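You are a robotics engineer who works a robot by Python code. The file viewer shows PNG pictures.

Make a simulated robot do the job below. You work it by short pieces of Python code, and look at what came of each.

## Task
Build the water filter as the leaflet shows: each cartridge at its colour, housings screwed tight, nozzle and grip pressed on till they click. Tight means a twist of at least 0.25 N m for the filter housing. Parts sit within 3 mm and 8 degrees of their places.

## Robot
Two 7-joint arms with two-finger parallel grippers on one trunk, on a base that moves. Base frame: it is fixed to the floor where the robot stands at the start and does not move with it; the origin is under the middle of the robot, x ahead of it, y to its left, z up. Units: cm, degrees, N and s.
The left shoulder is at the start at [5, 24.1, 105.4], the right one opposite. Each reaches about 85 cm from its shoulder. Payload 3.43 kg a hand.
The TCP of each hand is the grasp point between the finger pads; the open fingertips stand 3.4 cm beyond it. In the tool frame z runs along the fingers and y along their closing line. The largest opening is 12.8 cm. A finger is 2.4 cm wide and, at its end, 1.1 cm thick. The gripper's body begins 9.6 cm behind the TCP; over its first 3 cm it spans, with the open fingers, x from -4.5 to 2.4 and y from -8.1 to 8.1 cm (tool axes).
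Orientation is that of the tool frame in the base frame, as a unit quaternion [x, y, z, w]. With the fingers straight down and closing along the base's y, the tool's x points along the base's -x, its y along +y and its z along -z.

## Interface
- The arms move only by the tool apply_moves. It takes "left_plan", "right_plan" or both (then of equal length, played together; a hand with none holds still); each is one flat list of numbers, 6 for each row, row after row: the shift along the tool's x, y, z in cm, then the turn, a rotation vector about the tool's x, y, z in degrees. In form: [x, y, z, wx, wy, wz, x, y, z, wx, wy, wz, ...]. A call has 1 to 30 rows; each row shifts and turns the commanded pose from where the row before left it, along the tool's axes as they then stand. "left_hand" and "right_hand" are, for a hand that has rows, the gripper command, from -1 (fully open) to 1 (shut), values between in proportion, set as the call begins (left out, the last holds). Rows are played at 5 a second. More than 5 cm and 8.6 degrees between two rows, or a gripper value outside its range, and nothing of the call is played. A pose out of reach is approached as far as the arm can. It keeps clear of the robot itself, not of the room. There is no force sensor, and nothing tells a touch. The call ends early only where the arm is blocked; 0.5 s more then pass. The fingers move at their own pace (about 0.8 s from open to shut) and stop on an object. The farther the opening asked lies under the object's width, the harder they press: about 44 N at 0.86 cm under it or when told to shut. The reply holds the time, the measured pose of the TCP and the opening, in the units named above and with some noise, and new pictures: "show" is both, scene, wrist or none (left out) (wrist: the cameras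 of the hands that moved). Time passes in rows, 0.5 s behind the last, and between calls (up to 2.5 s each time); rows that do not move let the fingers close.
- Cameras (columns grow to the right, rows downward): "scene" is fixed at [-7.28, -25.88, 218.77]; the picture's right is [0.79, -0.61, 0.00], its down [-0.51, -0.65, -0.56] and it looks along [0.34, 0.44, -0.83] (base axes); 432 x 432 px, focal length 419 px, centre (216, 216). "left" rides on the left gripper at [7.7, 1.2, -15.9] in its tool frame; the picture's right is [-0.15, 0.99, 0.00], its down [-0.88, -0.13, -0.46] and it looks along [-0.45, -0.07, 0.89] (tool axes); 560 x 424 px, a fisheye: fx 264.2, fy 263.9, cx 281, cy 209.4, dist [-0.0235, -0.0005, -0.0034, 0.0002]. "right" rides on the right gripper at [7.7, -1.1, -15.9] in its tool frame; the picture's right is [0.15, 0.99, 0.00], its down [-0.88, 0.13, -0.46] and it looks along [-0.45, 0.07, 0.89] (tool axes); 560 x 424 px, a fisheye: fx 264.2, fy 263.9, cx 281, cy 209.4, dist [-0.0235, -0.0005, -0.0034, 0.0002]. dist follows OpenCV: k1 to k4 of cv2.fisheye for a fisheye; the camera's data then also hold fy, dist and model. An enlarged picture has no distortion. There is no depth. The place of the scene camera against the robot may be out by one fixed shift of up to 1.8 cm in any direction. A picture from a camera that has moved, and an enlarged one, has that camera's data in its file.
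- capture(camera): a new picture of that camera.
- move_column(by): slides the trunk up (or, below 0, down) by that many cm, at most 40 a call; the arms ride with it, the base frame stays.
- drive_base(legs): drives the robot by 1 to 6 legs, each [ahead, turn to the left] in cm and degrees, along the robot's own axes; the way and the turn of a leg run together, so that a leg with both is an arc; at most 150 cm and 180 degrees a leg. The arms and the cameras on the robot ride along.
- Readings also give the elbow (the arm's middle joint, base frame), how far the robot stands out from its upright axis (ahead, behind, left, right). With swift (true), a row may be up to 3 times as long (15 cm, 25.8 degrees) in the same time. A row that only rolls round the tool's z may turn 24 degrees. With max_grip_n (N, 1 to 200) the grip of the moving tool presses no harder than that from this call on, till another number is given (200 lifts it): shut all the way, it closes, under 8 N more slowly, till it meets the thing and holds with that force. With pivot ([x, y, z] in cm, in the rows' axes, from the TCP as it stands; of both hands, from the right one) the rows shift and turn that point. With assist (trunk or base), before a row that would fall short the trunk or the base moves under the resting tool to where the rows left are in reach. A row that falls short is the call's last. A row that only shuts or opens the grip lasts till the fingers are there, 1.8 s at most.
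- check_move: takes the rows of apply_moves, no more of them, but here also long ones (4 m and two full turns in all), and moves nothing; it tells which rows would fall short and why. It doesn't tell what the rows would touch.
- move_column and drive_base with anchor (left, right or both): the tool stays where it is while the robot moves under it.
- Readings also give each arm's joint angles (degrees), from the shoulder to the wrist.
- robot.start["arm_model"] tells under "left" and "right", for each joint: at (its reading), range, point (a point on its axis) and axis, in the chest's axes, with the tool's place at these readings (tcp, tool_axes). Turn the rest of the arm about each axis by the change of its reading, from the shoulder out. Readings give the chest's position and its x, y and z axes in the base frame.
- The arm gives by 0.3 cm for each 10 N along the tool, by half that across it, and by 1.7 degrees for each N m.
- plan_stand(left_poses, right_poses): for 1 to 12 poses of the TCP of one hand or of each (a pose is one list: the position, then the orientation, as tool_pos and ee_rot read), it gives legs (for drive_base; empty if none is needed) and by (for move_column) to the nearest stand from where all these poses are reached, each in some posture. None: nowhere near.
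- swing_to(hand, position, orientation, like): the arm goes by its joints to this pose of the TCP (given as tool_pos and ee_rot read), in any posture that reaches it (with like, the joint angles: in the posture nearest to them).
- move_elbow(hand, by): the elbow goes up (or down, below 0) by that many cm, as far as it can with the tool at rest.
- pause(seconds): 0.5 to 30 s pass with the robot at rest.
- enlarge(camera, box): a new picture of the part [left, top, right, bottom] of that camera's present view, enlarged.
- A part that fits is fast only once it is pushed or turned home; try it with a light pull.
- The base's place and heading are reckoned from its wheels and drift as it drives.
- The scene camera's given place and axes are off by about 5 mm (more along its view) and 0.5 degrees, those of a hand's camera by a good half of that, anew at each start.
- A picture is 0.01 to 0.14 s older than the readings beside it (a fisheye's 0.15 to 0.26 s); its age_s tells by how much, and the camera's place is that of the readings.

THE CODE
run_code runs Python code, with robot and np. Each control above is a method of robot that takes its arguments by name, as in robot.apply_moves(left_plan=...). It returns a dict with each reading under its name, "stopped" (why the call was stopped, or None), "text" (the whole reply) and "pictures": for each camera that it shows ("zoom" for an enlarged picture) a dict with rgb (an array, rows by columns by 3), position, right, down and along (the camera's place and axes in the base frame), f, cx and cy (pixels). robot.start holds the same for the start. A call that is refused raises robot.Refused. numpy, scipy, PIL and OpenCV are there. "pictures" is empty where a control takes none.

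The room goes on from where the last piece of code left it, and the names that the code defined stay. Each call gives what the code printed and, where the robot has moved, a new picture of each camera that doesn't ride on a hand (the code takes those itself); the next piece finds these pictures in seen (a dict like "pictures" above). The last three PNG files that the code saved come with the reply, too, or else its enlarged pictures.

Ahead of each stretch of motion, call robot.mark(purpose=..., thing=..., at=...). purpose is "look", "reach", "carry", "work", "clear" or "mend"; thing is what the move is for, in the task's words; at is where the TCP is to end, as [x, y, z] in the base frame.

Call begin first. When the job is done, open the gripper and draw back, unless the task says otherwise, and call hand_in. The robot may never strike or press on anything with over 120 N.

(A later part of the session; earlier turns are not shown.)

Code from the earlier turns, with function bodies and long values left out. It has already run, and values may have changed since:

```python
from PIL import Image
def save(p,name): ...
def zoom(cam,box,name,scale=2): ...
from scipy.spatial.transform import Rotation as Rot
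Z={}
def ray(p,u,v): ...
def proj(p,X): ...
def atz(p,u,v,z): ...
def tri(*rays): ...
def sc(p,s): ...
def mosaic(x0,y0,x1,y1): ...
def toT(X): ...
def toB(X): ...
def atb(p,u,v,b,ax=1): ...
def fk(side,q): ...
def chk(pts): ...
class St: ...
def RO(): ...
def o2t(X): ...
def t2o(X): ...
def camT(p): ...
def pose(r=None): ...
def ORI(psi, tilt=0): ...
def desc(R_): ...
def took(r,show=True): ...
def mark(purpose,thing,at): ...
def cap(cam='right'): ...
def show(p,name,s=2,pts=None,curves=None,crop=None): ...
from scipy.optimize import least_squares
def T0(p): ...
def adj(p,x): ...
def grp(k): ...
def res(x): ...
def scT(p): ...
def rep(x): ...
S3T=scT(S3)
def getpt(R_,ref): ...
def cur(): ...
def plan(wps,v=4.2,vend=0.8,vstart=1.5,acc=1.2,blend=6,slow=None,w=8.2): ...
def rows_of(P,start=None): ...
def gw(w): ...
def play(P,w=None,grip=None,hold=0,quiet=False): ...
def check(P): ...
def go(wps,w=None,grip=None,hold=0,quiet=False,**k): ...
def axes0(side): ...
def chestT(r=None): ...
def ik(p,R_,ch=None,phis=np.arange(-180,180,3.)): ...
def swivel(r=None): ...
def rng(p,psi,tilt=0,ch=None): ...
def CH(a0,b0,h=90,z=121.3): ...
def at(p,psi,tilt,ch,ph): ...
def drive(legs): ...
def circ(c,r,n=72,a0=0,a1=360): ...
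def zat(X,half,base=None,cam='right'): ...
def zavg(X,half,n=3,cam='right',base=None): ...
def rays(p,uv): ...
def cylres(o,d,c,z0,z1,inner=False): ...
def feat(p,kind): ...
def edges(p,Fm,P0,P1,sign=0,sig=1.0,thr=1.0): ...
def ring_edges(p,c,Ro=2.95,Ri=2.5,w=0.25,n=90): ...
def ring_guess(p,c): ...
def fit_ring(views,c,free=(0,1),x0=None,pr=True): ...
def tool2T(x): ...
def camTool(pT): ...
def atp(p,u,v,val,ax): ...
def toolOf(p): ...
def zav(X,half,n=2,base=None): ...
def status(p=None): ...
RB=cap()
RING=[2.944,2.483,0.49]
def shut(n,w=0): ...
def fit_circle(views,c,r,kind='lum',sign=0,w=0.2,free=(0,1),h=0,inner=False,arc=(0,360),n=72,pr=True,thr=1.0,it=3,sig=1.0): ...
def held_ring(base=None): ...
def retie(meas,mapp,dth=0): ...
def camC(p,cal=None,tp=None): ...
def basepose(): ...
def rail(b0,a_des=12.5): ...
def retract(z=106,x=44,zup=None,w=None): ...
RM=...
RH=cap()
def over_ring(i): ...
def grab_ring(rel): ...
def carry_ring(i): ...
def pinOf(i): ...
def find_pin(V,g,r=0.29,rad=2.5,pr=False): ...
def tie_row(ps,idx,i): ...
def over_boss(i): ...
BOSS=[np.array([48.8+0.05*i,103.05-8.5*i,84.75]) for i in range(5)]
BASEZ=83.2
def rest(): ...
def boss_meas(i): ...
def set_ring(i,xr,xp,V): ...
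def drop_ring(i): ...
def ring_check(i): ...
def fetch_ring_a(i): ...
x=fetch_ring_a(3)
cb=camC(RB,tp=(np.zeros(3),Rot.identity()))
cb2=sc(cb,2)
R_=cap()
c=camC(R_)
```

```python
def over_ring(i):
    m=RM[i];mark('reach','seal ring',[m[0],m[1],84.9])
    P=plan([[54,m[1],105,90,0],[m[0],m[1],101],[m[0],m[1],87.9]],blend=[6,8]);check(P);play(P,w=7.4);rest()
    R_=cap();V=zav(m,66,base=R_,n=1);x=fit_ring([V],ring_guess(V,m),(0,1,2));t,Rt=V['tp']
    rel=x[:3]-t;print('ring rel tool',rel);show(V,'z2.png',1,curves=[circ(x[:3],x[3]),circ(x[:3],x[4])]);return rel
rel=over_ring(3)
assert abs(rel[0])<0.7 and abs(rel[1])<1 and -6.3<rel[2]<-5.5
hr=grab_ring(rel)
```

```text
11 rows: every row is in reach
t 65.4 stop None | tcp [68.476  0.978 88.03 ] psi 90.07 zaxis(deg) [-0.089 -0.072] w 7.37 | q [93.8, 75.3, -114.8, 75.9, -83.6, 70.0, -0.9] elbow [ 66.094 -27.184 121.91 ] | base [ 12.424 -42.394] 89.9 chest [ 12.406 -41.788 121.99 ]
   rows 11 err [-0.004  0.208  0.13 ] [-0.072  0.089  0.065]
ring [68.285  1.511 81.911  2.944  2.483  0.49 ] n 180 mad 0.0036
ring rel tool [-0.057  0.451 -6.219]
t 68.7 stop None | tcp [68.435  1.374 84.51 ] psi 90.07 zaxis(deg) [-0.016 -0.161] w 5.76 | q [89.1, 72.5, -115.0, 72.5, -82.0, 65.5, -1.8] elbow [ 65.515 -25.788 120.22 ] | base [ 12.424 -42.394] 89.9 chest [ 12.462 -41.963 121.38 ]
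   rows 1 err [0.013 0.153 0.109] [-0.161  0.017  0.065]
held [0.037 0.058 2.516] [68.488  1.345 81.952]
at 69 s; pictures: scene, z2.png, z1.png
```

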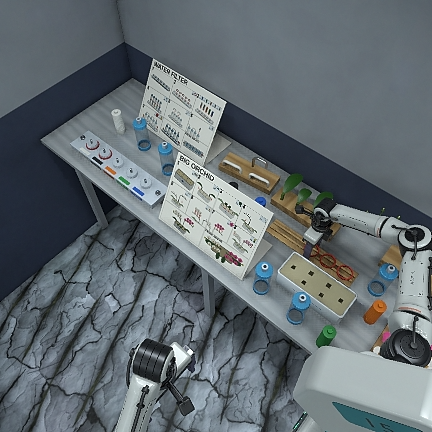

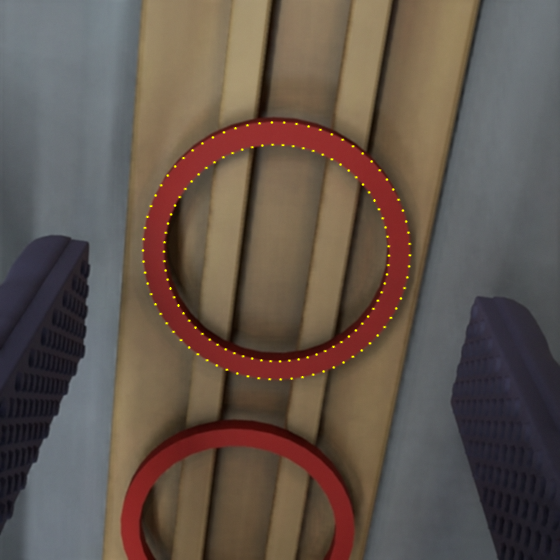

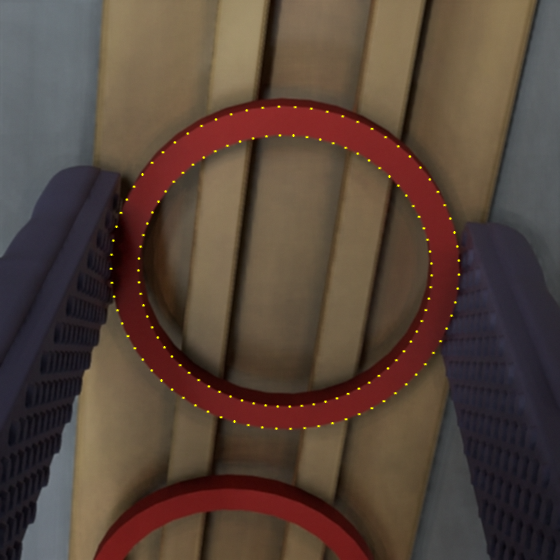

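```python
def place_ring_a(i):
    carry_ring(i)
    R_=cap();V_=zav(BOSS[i]+[0,2,0],90,base=R_,n=1)
    xr=fit_ring([V_],ring_guess(V_,np.r_[BOSS[i-1][:2],83.5]),(0,1));o=xr[:2]-BOSS[i-1][:2];print('off',o)
    ps=np.array([find_pin(V_,pinOf(k)+[o[0],o[1],0],rad=0.8) for k in (i-1,i)]);print(ps)
    show(V_,'z2.png',1,curves=[circ(p[:3],0.5,20) for p in ps])
    assert abs(np.linalg.norm(ps[0,:2]-ps[1,:2])-8.5)<0.15
    tie_row(ps,[i-1,i],i)
    hr,_,_=held_ring();tg=BOSS[i]-ORI(90).apply(hr)
    P=plan([[tg[0],tg[1],97,90,0],[tg[0],tg[1],BOSS[i][2]+hr[2]+0.5+0.8]],blend=6);check(P);play(P);rest()
    return boss_meas(i)
xr,xp,xb,V=place_ring_a(2)
```

```text
12 rows: every row is in reach
t 71.6 stop None | tcp [ 44.504   2.093 107.1  ] psi 90.07 zaxis(deg) [ 0.072 -0.089] w 5.76 | q [113.7, 61.1, -102.8, 103.6, -77.2, 95.4, 41.6] elbow [ 62.904 -21.387 127.67 ] | base [ 12.424 -42.394] 89.9 chest [ 12.478 -41.885 121.27 ]
   rows 12 err [0.004 0.057 0.1  ] [-0.089 -0.072  0.065]
drive 83.4 0
t 76.3 stop None | tcp [ 45.253  84.596 107.   ] psi 90.07 zaxis(deg) [-0.016 -0.161] w 5.76 | q [113.7, 61.2, -102.8, 103.5, -77.2, 95.3, 41.4] elbow [ 62.973  60.593 127.73 ] | base [12.768 40.274] 89.6 chest [ 13.132  40.648 121.2  ]
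ring [49.378 95.327 83.5    2.944  2.483  0.49 ] n 180 mad 0.0225
off [0.528 0.777]
[[49.244 95.234 86.62   0.303  0.   ]
 [49.301 86.757 86.62   0.298  0.   ]]
spacing 8.477850568222987 dth 0.043323790829649496
7 rows: every row is in reach
t 78.1 stop None | tcp [48.712 85.858 88.65 ] psi 90.02 zaxis(deg) [-0.017 -0.161] w 5.76 | q [94.1, 61.3, -111.7, 96.1, -89.9, 71.9, 34.3] elbow [ 63.153  61.386 121.54 ] | base [12.336 39.614] 89.6 chest [ 12.627  39.881 121.1  ]
   rows 7 err [-0.126 -0.155  0.072] [-0.161  0.017  0.022]
circle [48.943 85.996 86.62   0.29   0.   ] n 72 mad 0.0038 in 1.0
circle [48.956 86.    84.75   2.208  0.   ] n 72 mad 0.0024 in 0.97
held [0.039 0.061 2.527] ring [48.793 86.047 86.123] pin-ring [ 0.15  -0.052] boss-ring [ 0.163 -0.047]
at 79 s; pictures: scene, z2.png, z1.png
```

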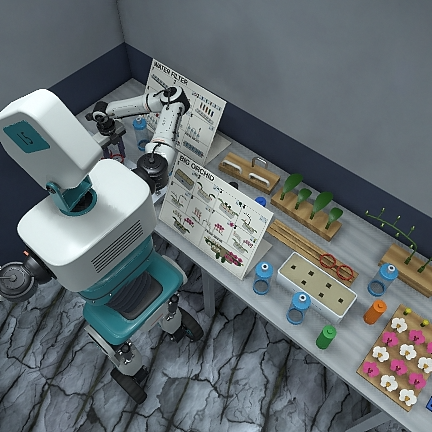

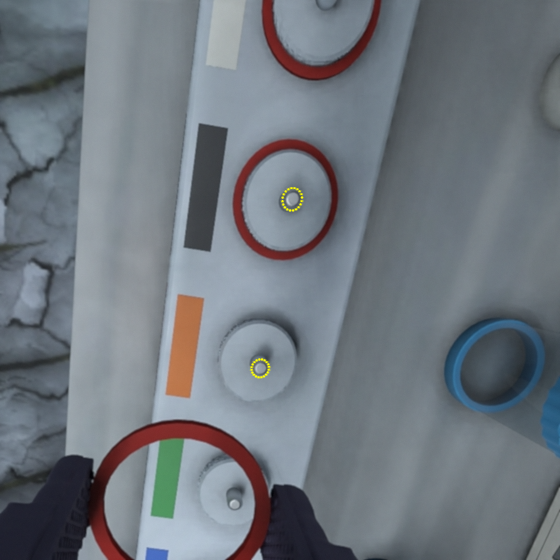

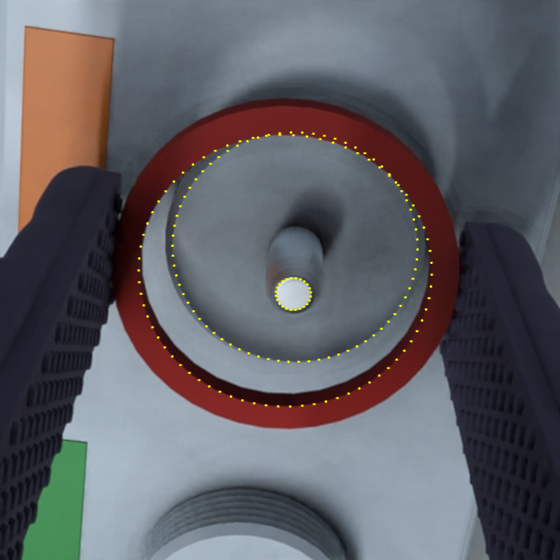

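```python
def place_ring_b(i,xr,xp,V):
    hr0=V['tp'][1].inv().apply(xr[:3]-V['tp'][0]);hr2=set_ring(i,xr,xp,V)
    assert np.linalg.norm(hr2-hr0)<0.15
    a,b,h=basepose();mark('clear','seal ring',[44,b+44,106]);shut(None,w=7.4);rest();return ring_check(i)
place_ring_b(2,xr,xp,V)
```

```text
[ 0.15  -0.082  0.   ] -1.9699929007449555
t 79.7 stop None | tcp [49.056 85.745 86.77 ] psi 90.02 zaxis(deg) [ 0.056 -0.25 ] w 5.76 | q [91.9, 60.7, -112.2, 95.0, -90.9, 69.6, 34.0] elbow [ 62.883  61.268 120.77 ] | base [12.336 39.614] 89.6 chest [ 12.625  39.871 121.1  ]
   rows 4 err [ 0.068 -0.186  0.162] [-0.25  -0.056  0.022]
held [0.103 0.048 2.242] pin-ring [-0.009  0.018  2.064]
Traceback (most recent call last):
  File "code55", line 6, in <module>
    place_ring_b(2,xr,xp,V)
    ~~~~~~~~~~~~^^^^^^^^^^^
  File "code55", line 4, in place_ring_b
    assert np.linalg.norm(hr2-hr0)<0.15
           ^^^^^^^^^^^^^^^^^^^^^^^^^^^^
AssertionError
at 80 s; pictures: scene, z2.png
```

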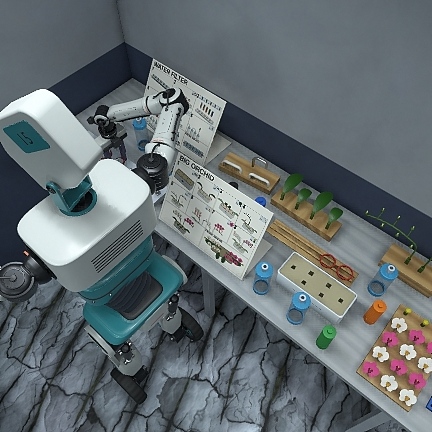

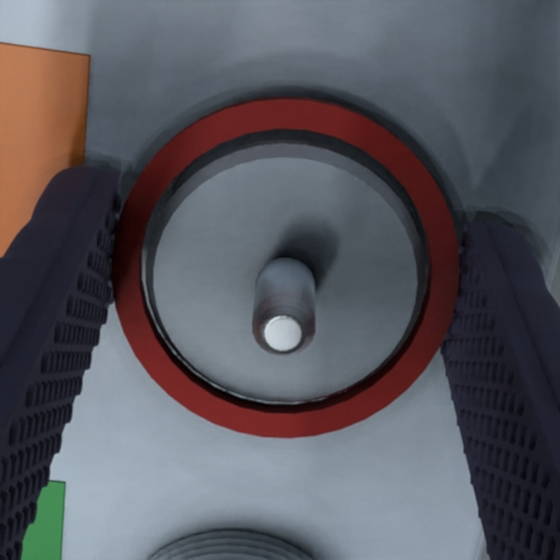

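```python
rest()
def fit_ring_tilt(V,c):
    x=np.r_[c,0,0.]
    for it in range(3):
        Rr=Rot.from_rotvec([x[3],x[4],0]);q=dict(V);q['position']=Rr.inv().apply(V['position']-x[:3])
        for k in('right','down','along'):q[k]=Rr.inv().apply(V[k])
        eo,ei=ring_edges(q,[0,0,0],RING[0],RING[1],0.2);do,di=rays(V,eo),rays(V,ei)
        def f(y):
            Ri=Rot.from_rotvec([y[3],y[4],0]).inv();o=Ri.apply(V['position']-y[:3]);z=np.zeros(3)
            return np.r_[cylres(o,Ri.apply(do),z,-RING[2],0)-RING[0],cylres(o,Ri.apply(di),z,-RING[2],0,True)-RING[1]]
        s=least_squares(f,x,loss='cauchy',f_scale=0.02);x=s.x
    print('ring',x[:3],'tilt about a,b',np.degrees(x[3:]),'mad',np.median(np.abs(s.fun)).round(4));return x
fit_ring_tilt(V,xr[:3])
hr2,VG,xr2=held_ring();xp2=find_pin(VG,pinOf(2),rad=1.0,pr=True);fit_ring_tilt(VG,xr2[:3]);print(VG['tp'][0]);show(VG,'z1.png',2)
```

```text
ring [48.799 86.05  86.132] tilt about a,b [0.072 0.559] mad 0.0032
circle [49.09  85.922 86.62   0.289  0.   ] n 72 mad 0.004 in 1.0
ring [49.111 85.962 84.301] tilt about a,b [-10.089  -0.385] mad 0.0063
[49.038 85.883 86.791]
at 80 s; pictures: scene, z1.png
```

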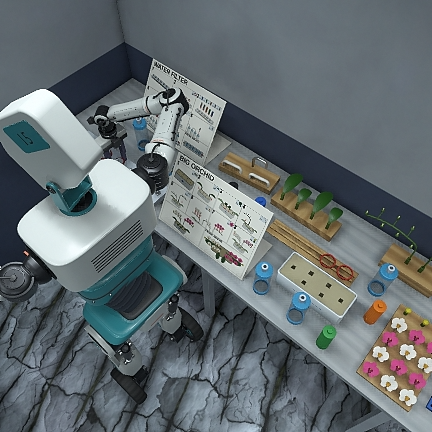

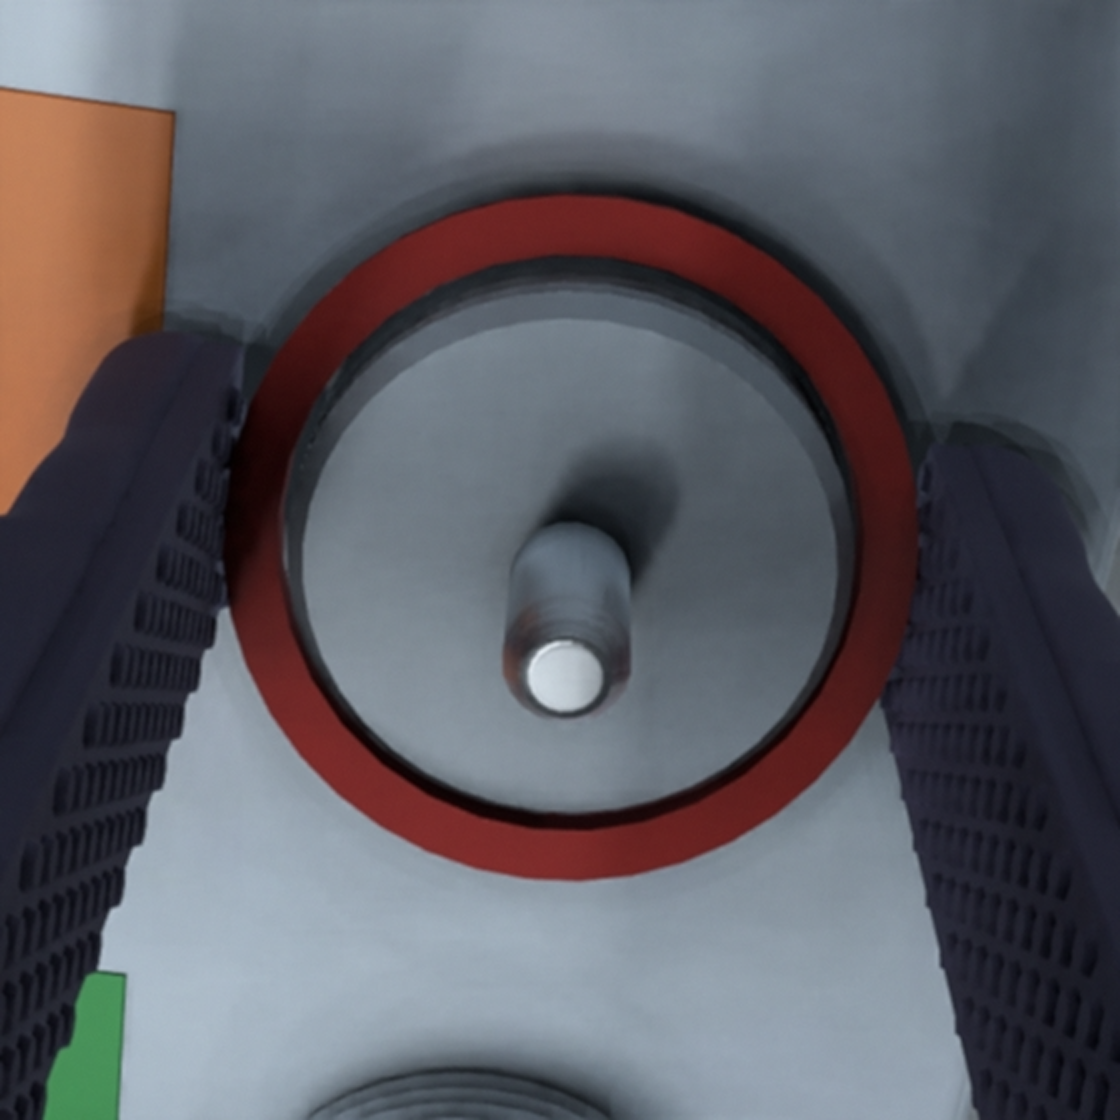

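```python
mark('mend','seal ring',cur()[0]+[0,-0.16,-0.05])
go([cur()[0]+[-0.02,-0.16,-0.05]],v=0.3,vend=0.3,vstart=0.3)
a,b,h=basepose();mark('clear','seal ring',[44,b+44,106]);shut(None,w=7.4);rest();xr=ring_check(2)
VH=zav(BOSS[2]-[0,0,1],60,n=1);fit_ring_tilt(VH,xr[:3]);show(VH,'z1.png',2)
```

```text
t 80.7 stop None | tcp [48.952 85.685 86.67 ] psi 90.02 zaxis(deg) [ 0.056 -0.25 ] w 5.76 | q [91.8, 60.9, -112.2, 95.3, -91.0, 69.5, 34.3] elbow [ 62.745  61.634 120.51 ] | base [12.339 39.624] 89.6 chest [ 12.637  39.879 121.1  ]
   rows 1 err [-0.016 -0.086  0.112] [-0.25  -0.056  0.022]
t 81.4 stop None | tcp [49.056 85.745 86.61 ] psi 90.02 zaxis(deg) [ 0.056 -0.25 ] w 7.37 | q [91.7, 60.8, -112.2, 95.2, -91.1, 69.4, 34.3] elbow [ 62.745  61.634 120.51 ] | base [12.336 39.614] 89.6 chest [ 12.625  39.871 121.1  ]
   rows 1 err [ 0.088 -0.026  0.052] [-0.25  -0.056  0.022]
ring [48.859 85.88  83.452  2.944  2.483  0.49 ] n 149 mad 0.0037
ring-pin [ 0.016 -0.108 -3.168] [48.844 85.988 86.62   0.29   0.   ]
ring [48.858 85.881 83.454] tilt about a,b [ 0.048 -0.169] mad 0.004
at 82 s; pictures: scene, z1.png
```

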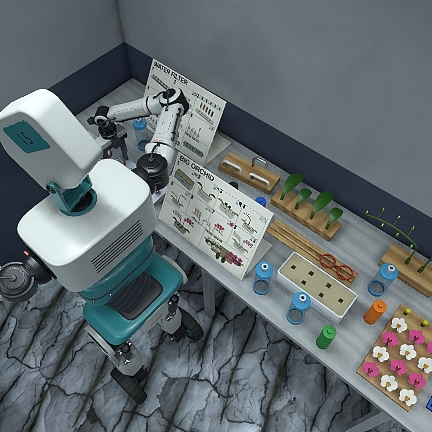

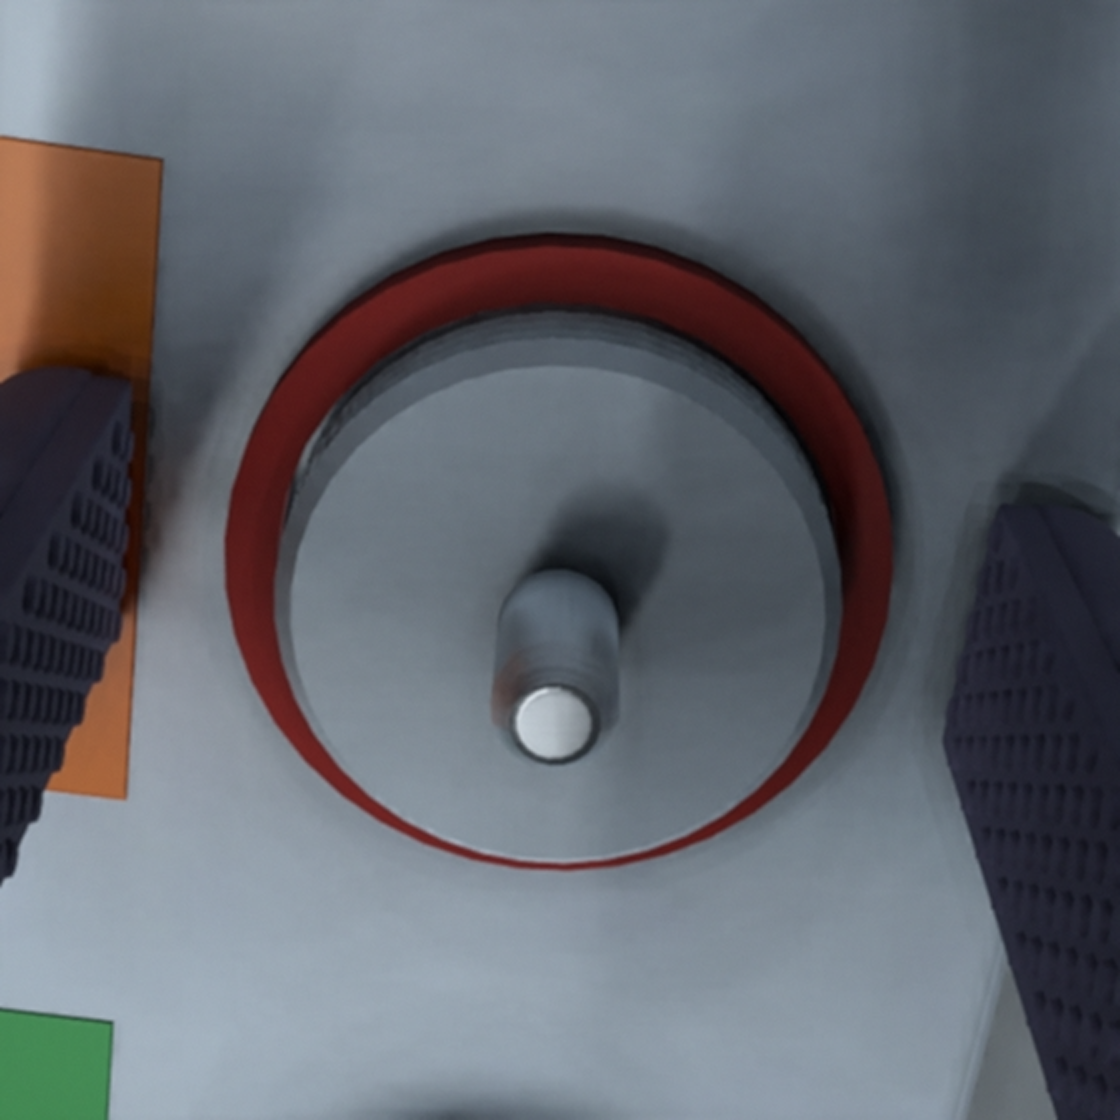

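```python
RING=[2.9,2.446,0.48]
for k in RM: RM[k][2]=82.25
def grab_ring(rel):
    c=cur()[0];go([c+[rel[0],rel[1],rel[2]+2.4]],v=1.6,vend=0.6,vstart=1.0,quiet=True);shut(15)
    hr,v,x=held_ring();print('held',hr,x[:3]);show(v,'z1.png',1,curves=[circ(x[:3],x[3]),circ(x[:3],x[4])]);return hr
def set_ring(i,xr,xp,V):
    c=cur()[0];d=np.r_[xp[:2]-xr[:2],0];dz=BASEZ+3.55-V['tp'][0][2];print(d,dz)
    go([c+d+[0,0,-0.4],c+d+[0,0,dz]],v=0.6,vend=0.4,vstart=0.5,blend=0.3)
    hr2,VG,xr2=held_ring();xp2=find_pin(VG,pinOf(i),rad=1.0);print('held',hr2,'pin-ring',xp2[:3]-xr2[:3]);show(VG,'z2.png',1);return hr2
x=fetch_ring_a(4)
```

```text
t 83.8 stop None | tcp [ 44.008  83.67  106.06 ] psi 89.86 zaxis(deg) [ 0.161 -0.017] w 7.37 | q [112.1, 60.6, -102.1, 104.5, -77.9, 94.4, 43.1] elbow [ 62.941  60.613 126.89 ] | base [12.336 39.614] 89.6 chest [ 12.59   39.899 121.08 ]
   rows 7 err [ 0.008 -0.202  0.06 ] [-0.017 -0.161 -0.139]
drive -89.4 0
t 88.6 stop None | tcp [ 43.317  -5.568 106.08 ] psi 90.43 zaxis(deg) [ 0.073 -0.089] w 7.37 | q [112.1, 60.6, -102.1, 104.4, -77.8, 94.4, 43.0] elbow [ 62.331 -29.071 126.87 ] | base [ 12.396 -49.8  ] 90.3 chest [ 12.237 -49.726 120.83 ]
ring [68.227 -6.491 82.25   2.9    2.446  0.48 ] n 180 mad 0.0121
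off [-0.333 -0.021  0.   ]
at 89 s; pictures: scene, z1.png
```

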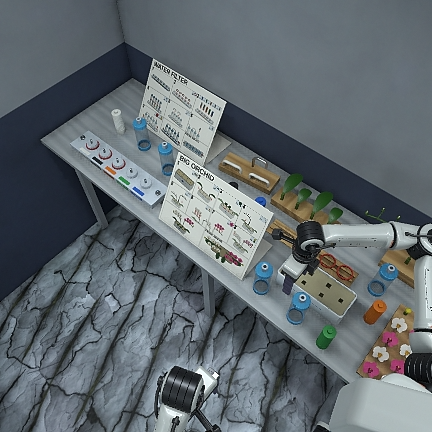

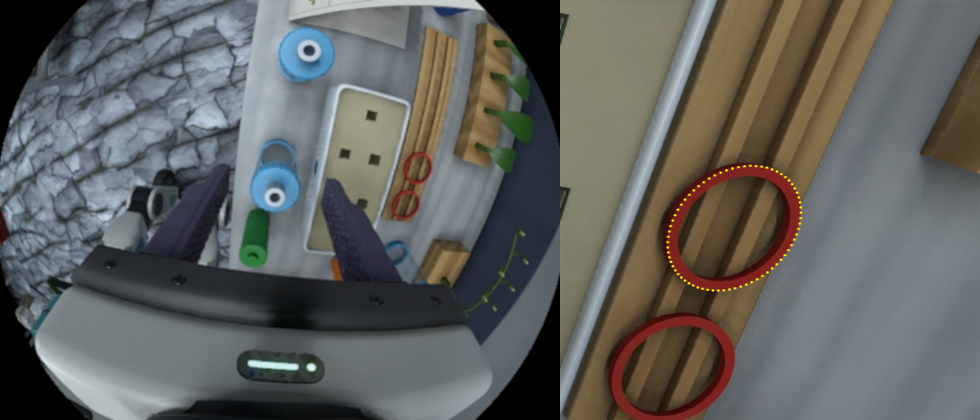

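```python
c=sc(camC(RH),2);print(atz(c,10,480,0),atz(c,10,480,40),atz(c,10,480,80))
zoom('right',[0,160,120,280],'z3.png',1)
retie(x[:3],RM[4]);rel=over_ring(4)
assert abs(rel[0])<0.7 and abs(rel[1])<1 and -6.1<rel[2]<-5.2
hr=grab_ring(rel)
```

```text
[-230.28  -125.481   -0.   ] [-141.531  -78.316   40.   ] [-52.783 -31.151  80.   ]
11 rows: every row is in reach
t 91.2 stop None | tcp [68.455 -6.65  87.88 ] psi 90.02 zaxis(deg) [0. 0.] w 7.37 | q [91.3, 75.8, -110.1, 75.7, -84.8, 71.9, -0.6] elbow [ 66.575 -34.95  120.44 ] | base [ 12.732 -49.81 ] 90.3 chest [ 12.62  -49.807 121.09 ]
   rows 11 err [-0.105 -0.18  -0.02 ] [-0.     0.     0.022]
ring [68.414 -6.664 82.256  2.9    2.446  0.48 ] n 180 mad 0.003
ring rel tool [-0.097 -0.127 -5.598]
t 94.4 stop None | tcp [68.48  -6.727 84.7  ] psi 89.86 zaxis(deg) [-0.089 -0.072] w 5.79 | q [86.9, 74.1, -110.9, 73.8, -83.8, 67.0, -1.0] elbow [ 66.15 -34.34 120.04] | base [ 12.732 -49.81 ] 90.3 chest [ 12.62  -49.807 121.08 ]
   rows 1 err [ 0.017 -0.129 -0.002] [-0.072  0.089 -0.139]
held [0.013 0.048 2.418] [68.438 -6.576 82.3  ]
at 94 s; pictures: scene, z3.png, z2.png, z1.png
```

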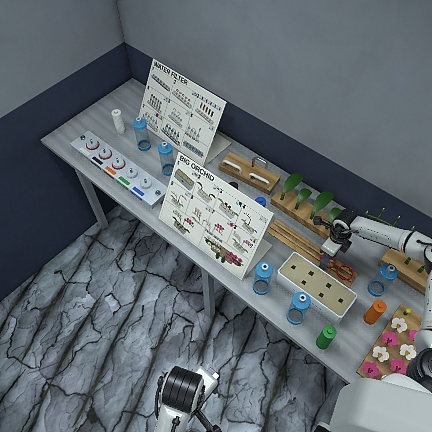

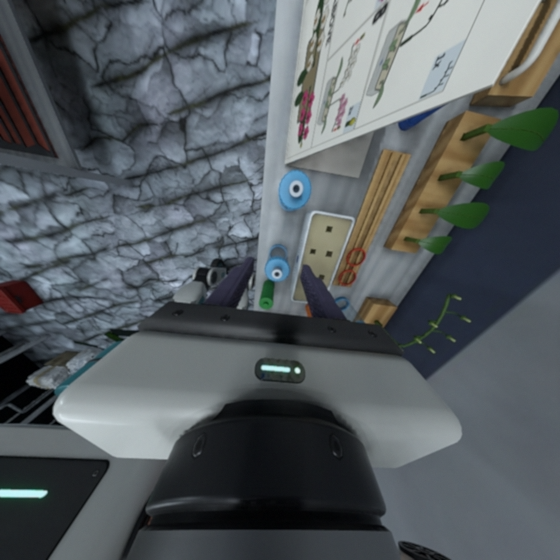

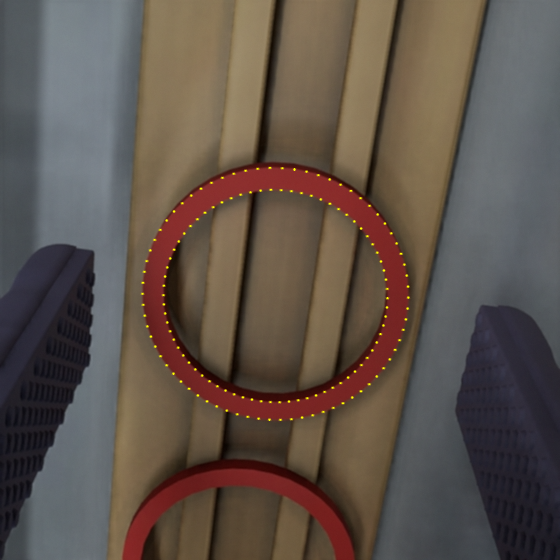

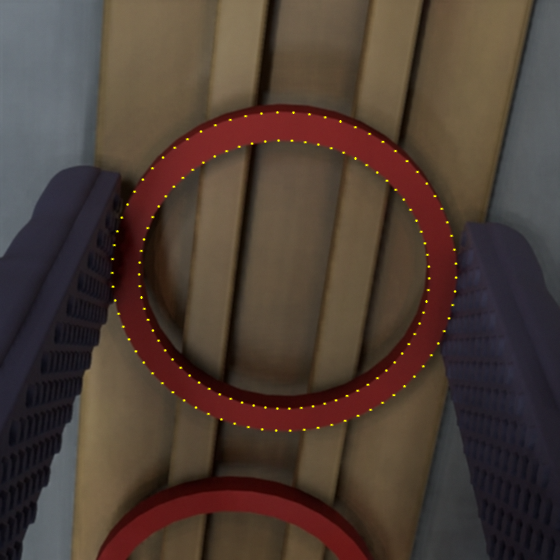

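```python
xr,xp,xb,V=place_ring_a(3)
```

```text
11 rows: every row is in reach
t 97.1 stop None | tcp [ 44.467  -5.942 106.86 ] psi 89.86 zaxis(deg) [-0.017 -0.161] w 5.79 | q [111.1, 62.0, -99.4, 104.4, -78.1, 96.7, 42.7] elbow [ 63.024 -29.38  126.7  ] | base [ 12.732 -49.81 ] 90.3 chest [ 12.62  -49.807 121.11 ]
   rows 11 err [-0.033 -0.134 -0.14 ] [-0.161  0.017 -0.139]
drive 82.9 0
t 101.8 stop None | tcp [ 44.732  77.073 107.11 ] psi 89.45 zaxis(deg) [-0.161  0.017] w 5.79 | q [111.1, 62.1, -99.4, 104.4, -78.1, 96.6, 42.6] elbow [ 63.341  53.491 126.76 ] | base [12.742 33.697] 89.9 chest [ 12.365  33.407 121.14 ]
ring [48.951 85.319 83.5    2.9    2.446  0.48 ] n 180 mad 0.0107
off [ 0.051 -0.731]
[[48.875 85.337 86.62   0.302  0.   ]
 [48.924 76.875 86.62   0.299  0.   ]]
spacing 8.461447174138227 dth -0.0105557400501458
7 rows: every row is in reach
t 103.6 stop None | tcp [48.872 77.392 88.16 ] psi 90.03 zaxis(deg) [-0.017 -0.161] w 5.79 | q [93.6, 66.1, -111.0, 102.5, -92.2, 72.6, 36.4] elbow [ 64.378  53.407 120.8  ] | base [12.78  34.384] 89.9 chest [ 12.459  34.165 120.79 ]
   rows 7 err [-0.03  -0.139 -0.301] [-0.161  0.017  0.033]
circle [49.    77.576 86.62   0.291  0.   ] n 72 mad 0.0042 in 1.0
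circle [49.01  77.572 84.75   2.217  0.   ] n 71 mad 0.007 in 0.85
held [0.023 0.048 2.402] ring [48.859 77.45  85.918] pin-ring [0.141 0.126] boss-ring [0.15  0.122]
at 104 s; pictures: scene, z2.png, z1.png
```

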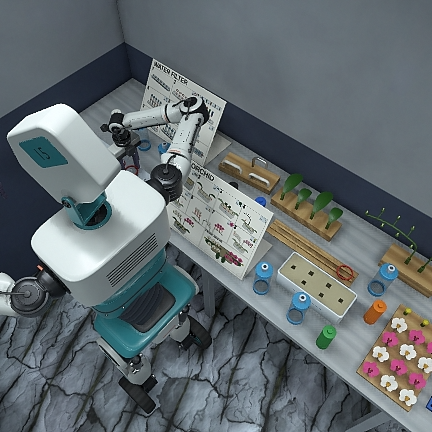

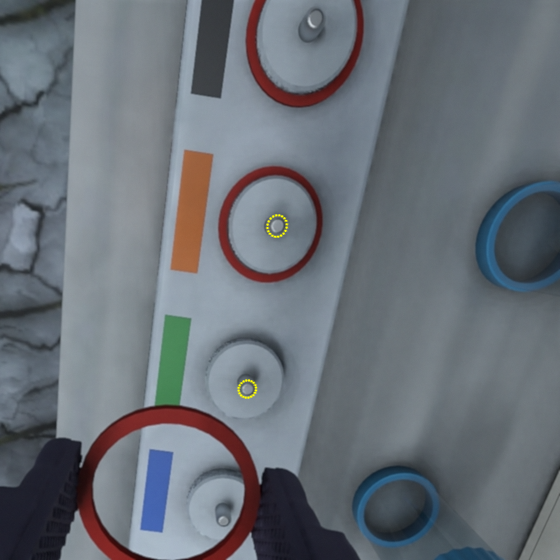

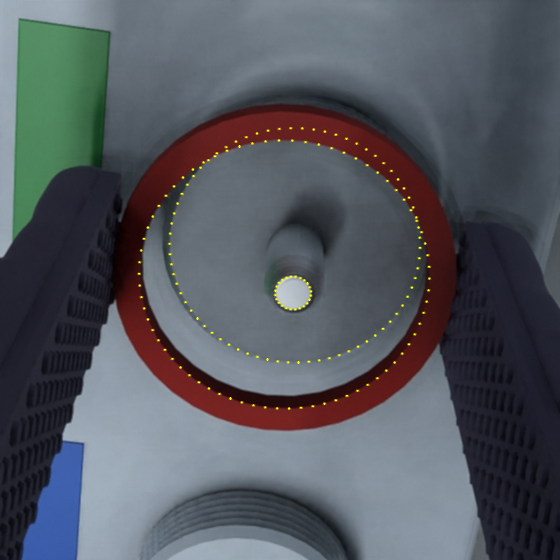

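```python
place_ring_b(3,xr,xp,V)
```

```text
[0.141 0.126 0.   ] -1.5700362753690058
t 105.1 stop None | tcp [49.091 77.561 86.72 ] psi 90.03 zaxis(deg) [-0.017 -0.161] w 5.79 | q [91.7, 65.3, -111.4, 101.1, -93.0, 70.6, 36.0] elbow [ 64.04  53.6  120.51] | base [12.78  34.384] 89.9 chest [ 12.469  34.163 120.79 ]
   rows 3 err [ 0.048 -0.096 -0.171] [-0.161  0.017  0.033]
held [0.022 0.049 2.398] pin-ring [-0.053  0.052  2.182]
t 105.6 stop None | tcp [49.091 77.561 86.71 ] psi 90.03 zaxis(deg) [-0.017 -0.161] w 7.39 | q [91.7, 65.3, -111.4, 101.1, -93.0, 70.6, 36.0] elbow [ 64.04  53.6  120.51] | base [12.78  34.384] 89.9 chest [ 12.469  34.163 120.79 ]
   rows 1 err [ 0.048 -0.096 -0.181] [-0.161  0.017  0.033]
ring [49.094 77.629 83.763  2.9    2.446  0.48 ] n 147 mad 0.0058
ring-pin [ 0.056  0.076 -2.857] [49.038 77.553 86.62   0.289  0.   ]
at 106 s; pictures: scene, z2.png, z1.png
```

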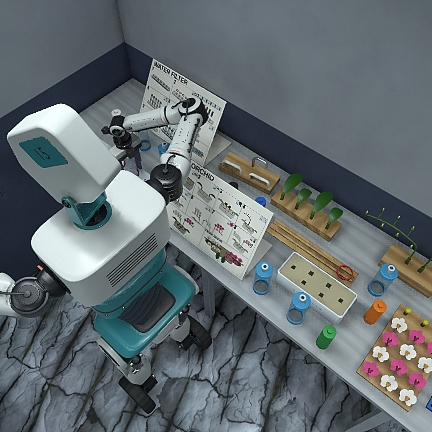

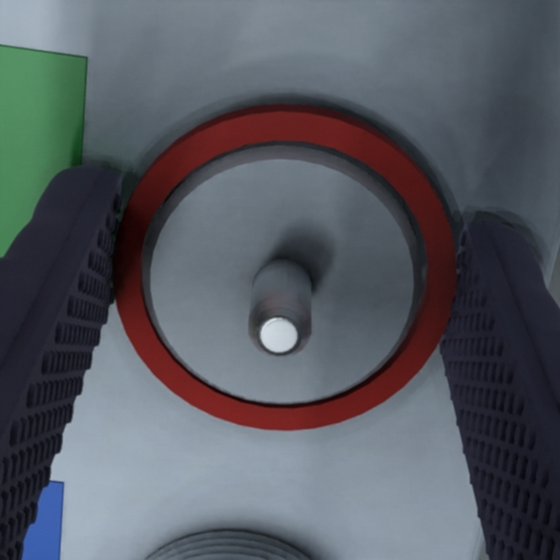

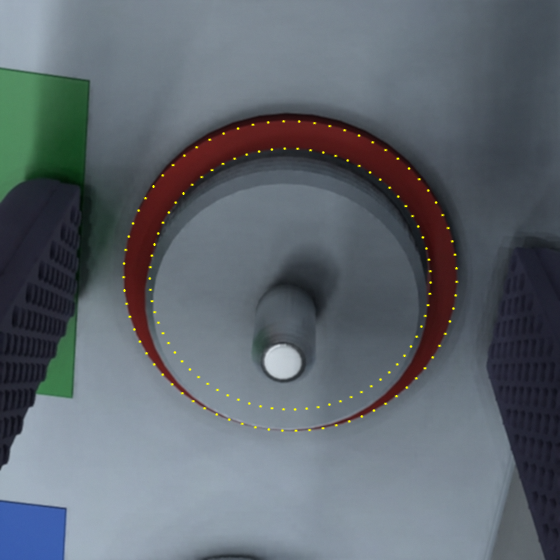

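```python
x=fetch_ring_a(5)
```

```text
t 107.9 stop None | tcp [ 43.835  78.122 105.91 ] psi 90.03 zaxis(deg) [0. 0.] w 7.39 | q [110.2, 60.9, -99.8, 104.3, -78.6, 95.3, 43.0] elbow [ 62.529  54.833 126.23 ] | base [12.78  34.384] 89.9 chest [ 12.457  34.155 120.82 ]
   rows 7 err [-0.165 -0.041 -0.09 ] [-0.     0.     0.033]
drive -90.9 0
t 112.5 stop None | tcp [ 43.798 -12.28  105.8  ] psi 90.19 zaxis(deg) [0. 0.] w 7.39 | q [110.1, 61.0, -99.8, 104.2, -78.6, 95.3, 42.8] elbow [ 62.604 -35.419 126.04 ] | base [ 12.201 -56.018] 90.0 chest [ 12.236 -56.342 120.8  ]
ring [ 68.447 -13.923  82.25    2.9     2.446   0.48 ] n 180 mad 0.008
off [-0.183 -0.213  0.   ]
at 113 s; pictures: scene, z1.png
```

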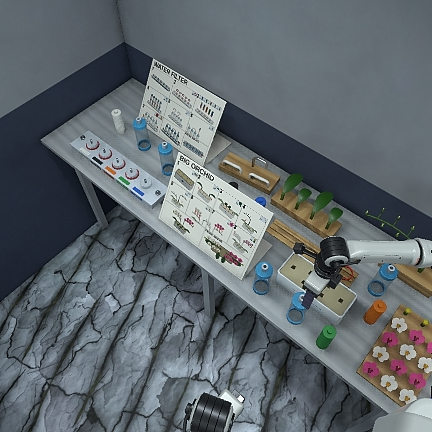

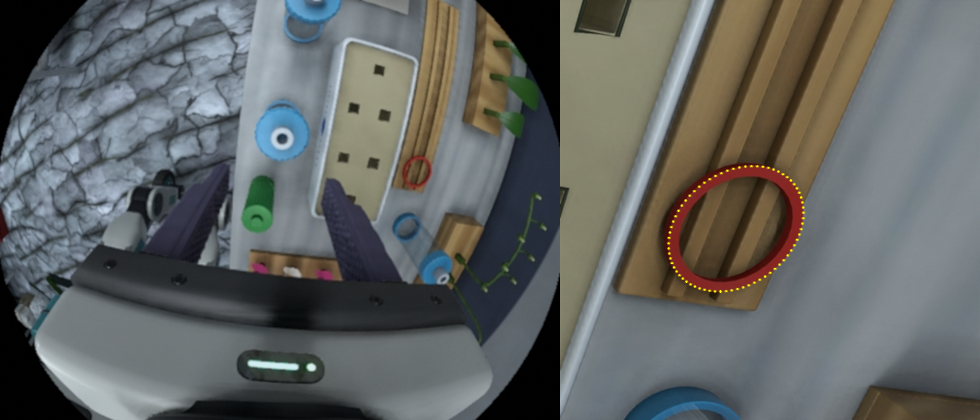

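```python
retie(x[:3],RM[5]);c=camC(cap())
for (u,v),(us,vs) in [((538,196),(1100,637)),((483,288),(1247,738)),((459,257),(1222,787)),((513,285),(1240,682)),((488,258),(1232,741))]:
    X,e=tri(ray(c,u,v),ray(S3T,us,vs));print(X,e)
    assert X[0]>80
rel=over_ring(5)
assert abs(rel[0])<0.7 and abs(rel[1])<1 and -6.1<rel[2]<-5.2
hr=grab_ring(rel)
```

```text
[84.221 -8.246 97.852] [0.07, 0.07]
[ 83.738 -27.516  96.56 ] [0.1, 0.1]
[ 84.771 -28.524  85.308] [0.26, 0.26]
[ 86.629 -23.567 100.652] [0.14, 0.14]
[ 88.802 -25.958  89.381] [0.91, 0.91]
11 rows: every row is in reach
t 115.2 stop None | tcp [ 68.645 -13.596  87.84 ] psi 90.19 zaxis(deg) [-0.016 -0.161] w 7.39 | q [88.9, 77.0, -106.7, 77.3, -86.2, 72.7, -0.4] elbow [ 66.481 -42.255 120.27 ] | base [ 12.383 -55.764] 90.0 chest [ 12.551 -56.034 121.12 ]
   rows 11 err [ 0.015  0.114 -0.06 ] [-0.161  0.017  0.194]
ring [ 68.655 -13.356  82.535   2.9     2.446   0.48 ] n 180 mad 0.003
ring rel tool [ 0.081  0.236 -5.629]
t 118.4 stop None | tcp [ 68.61  -13.374  84.64 ] psi 90.19 zaxis(deg) [-0.016 -0.161] w 5.78 | q [84.5, 74.7, -107.5, 74.2, -84.9, 67.7, -1.4] elbow [ 66.186 -41.019 119.66 ] | base [ 12.381 -55.774] 90.0 chest [ 12.551 -56.034 121.12 ]
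   rows 1 err [-0.102  0.1   -0.031] [-0.161  0.017  0.194]
held [0.061 0.046 2.409] [ 68.728 -13.359  82.292]
at 118 s; pictures: scene, z2.png, z1.png
```

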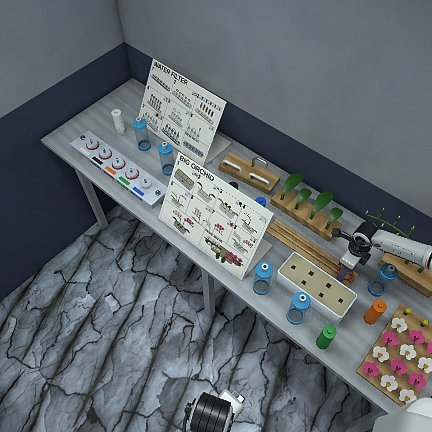

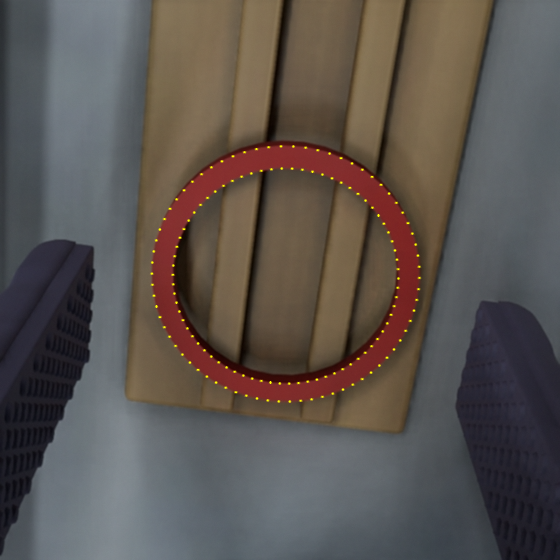

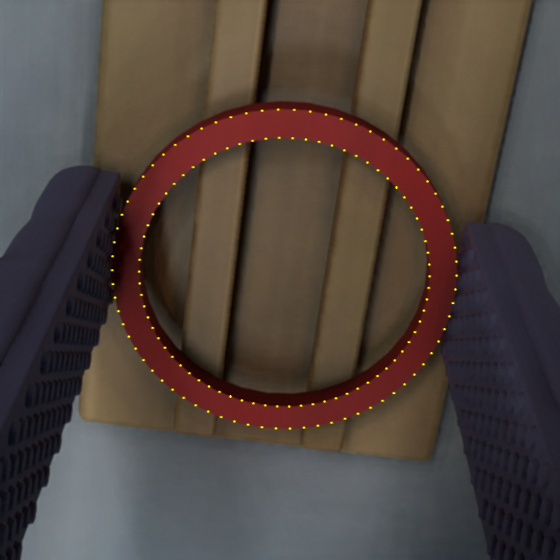

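```python
xr,xp,xb,V=place_ring_a(4)
```

```text
12 rows: every row is in reach
t 121.3 stop None | tcp [ 44.527 -11.946 107.07 ] psi 90.03 zaxis(deg) [ 0.072 -0.089] w 5.78 | q [111.6, 60.8, -99.3, 102.9, -77.6, 97.2, 42.0] elbow [ 62.619 -35.181 126.53 ] | base [ 12.381 -55.774] 90.0 chest [ 12.646 -55.972 120.58 ]
   rows 12 err [0.027 0.088 0.07 ] [-0.089 -0.072  0.033]
drive 80.5 0
t 125.6 stop None | tcp [ 44.859  68.273 107.01 ] psi 89.55 zaxis(deg) [-0.089 -0.072] w 5.78 | q [111.6, 60.9, -99.3, 102.9, -77.5, 97.2, 41.8] elbow [ 62.898  44.63  126.41 ] | base [12.089 24.687] 89.5 chest [ 12.702  24.294 120.6  ]
ring [48.937 78.277 83.5    2.9    2.446  0.48 ] n 180 mad 0.0059
off [-0.013  0.727]
[[48.824 78.212 86.62   0.304  0.   ]
 [48.868 69.759 86.62   0.3    0.   ]]
spacing 8.453227072169753 dth -0.03777633307464016
7 rows: every row is in reach
t 127.4 stop None | tcp [48.974 68.841 88.45 ] psi 90.07 zaxis(deg) [0. 0.] w 5.78 | q [90.7, 62.5, -108.1, 97.6, -92.0, 72.7, 34.8] elbow [ 63.569  44.139 121.03 ] | base [12.249 23.995] 89.5 chest [ 12.661  23.665 121.43 ]
   rows 7 err [ 0.023 -0.144 -0.008] [-0.    0.    0.07]
circle [49.081 69.239 86.62   0.291  0.   ] n 72 mad 0.0047 in 1.0
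circle [49.089 69.216 84.75   2.214  0.   ] n 68 mad 0.015 in 0.75
held [0.065 0.05  2.414] ring [49.11  69.073 86.153] pin-ring [-0.029  0.166] boss-ring [-0.021  0.143]
at 128 s; pictures: scene, z2.png, z1.png
```

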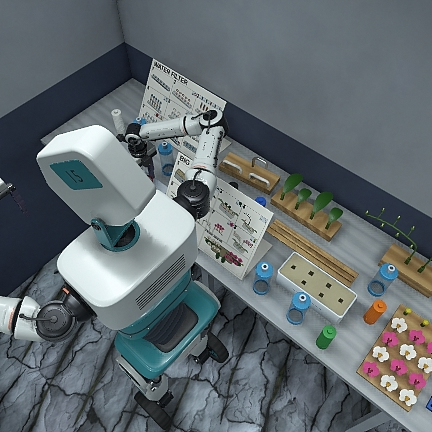

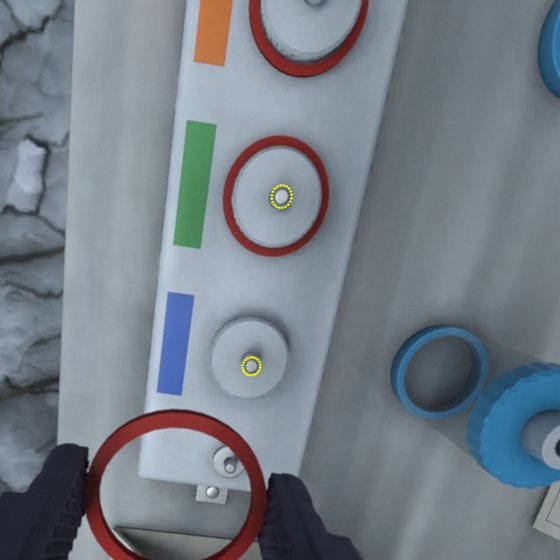

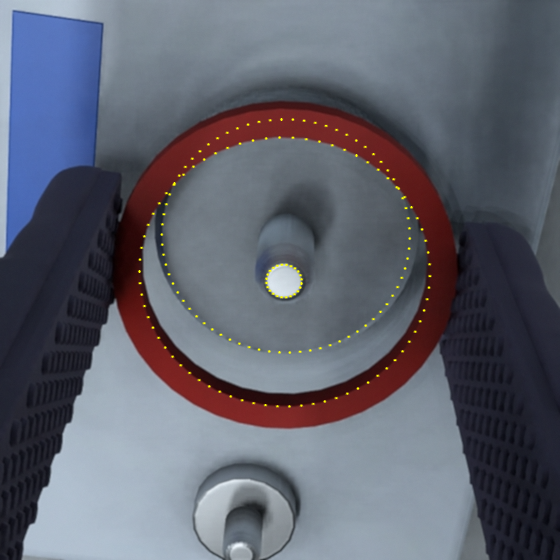

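```python
VP6=zav([49.1,62.5,84.5],26,n=2);show(VP6,'z3.png',1.5);VP6_pin=xp.copy()
xp[1]-=0.015
place_ring_b(4,xr,xp,V)
RK=cap();show(camC(RK),'z2.png',2)
```

```text
[-0.029  0.151  0.   ] -1.817134022768002
t 128.9 stop None | tcp [49.008 69.151 86.66 ] psi 90.07 zaxis(deg) [0. 0.] w 5.78 | q [88.5, 61.4, -108.5, 96.0, -92.9, 70.4, 34.6] elbow [ 63.351  44.715 120.56 ] | base [12.249 23.995] 89.5 chest [ 12.659  23.655 121.43 ]
   rows 4 err [0.085 0.015 0.02 ] [-0.    0.    0.07]
held [0.063 0.053 2.413] pin-ring [-0.07   0.114  2.312]
t 129.5 stop None | tcp [49.    69.162 86.66 ] psi 90.07 zaxis(deg) [0. 0.] w 7.37 | q [88.5, 61.4, -108.5, 96.0, -92.9, 70.4, 34.6] elbow [ 63.28   44.566 120.48 ] | base [12.249 23.995] 89.5 chest [ 12.659  23.655 121.43 ]
   rows 1 err [0.077 0.027 0.02 ] [-0.    0.    0.07]
ring [49.047 69.311 83.719  2.9    2.446  0.48 ] n 148 mad 0.0055
ring-pin [ 0.032  0.053 -2.901] [49.015 69.257 86.62   0.288  0.   ]
at 130 s; pictures: scene, z3.png, z1.png, z2.png
```

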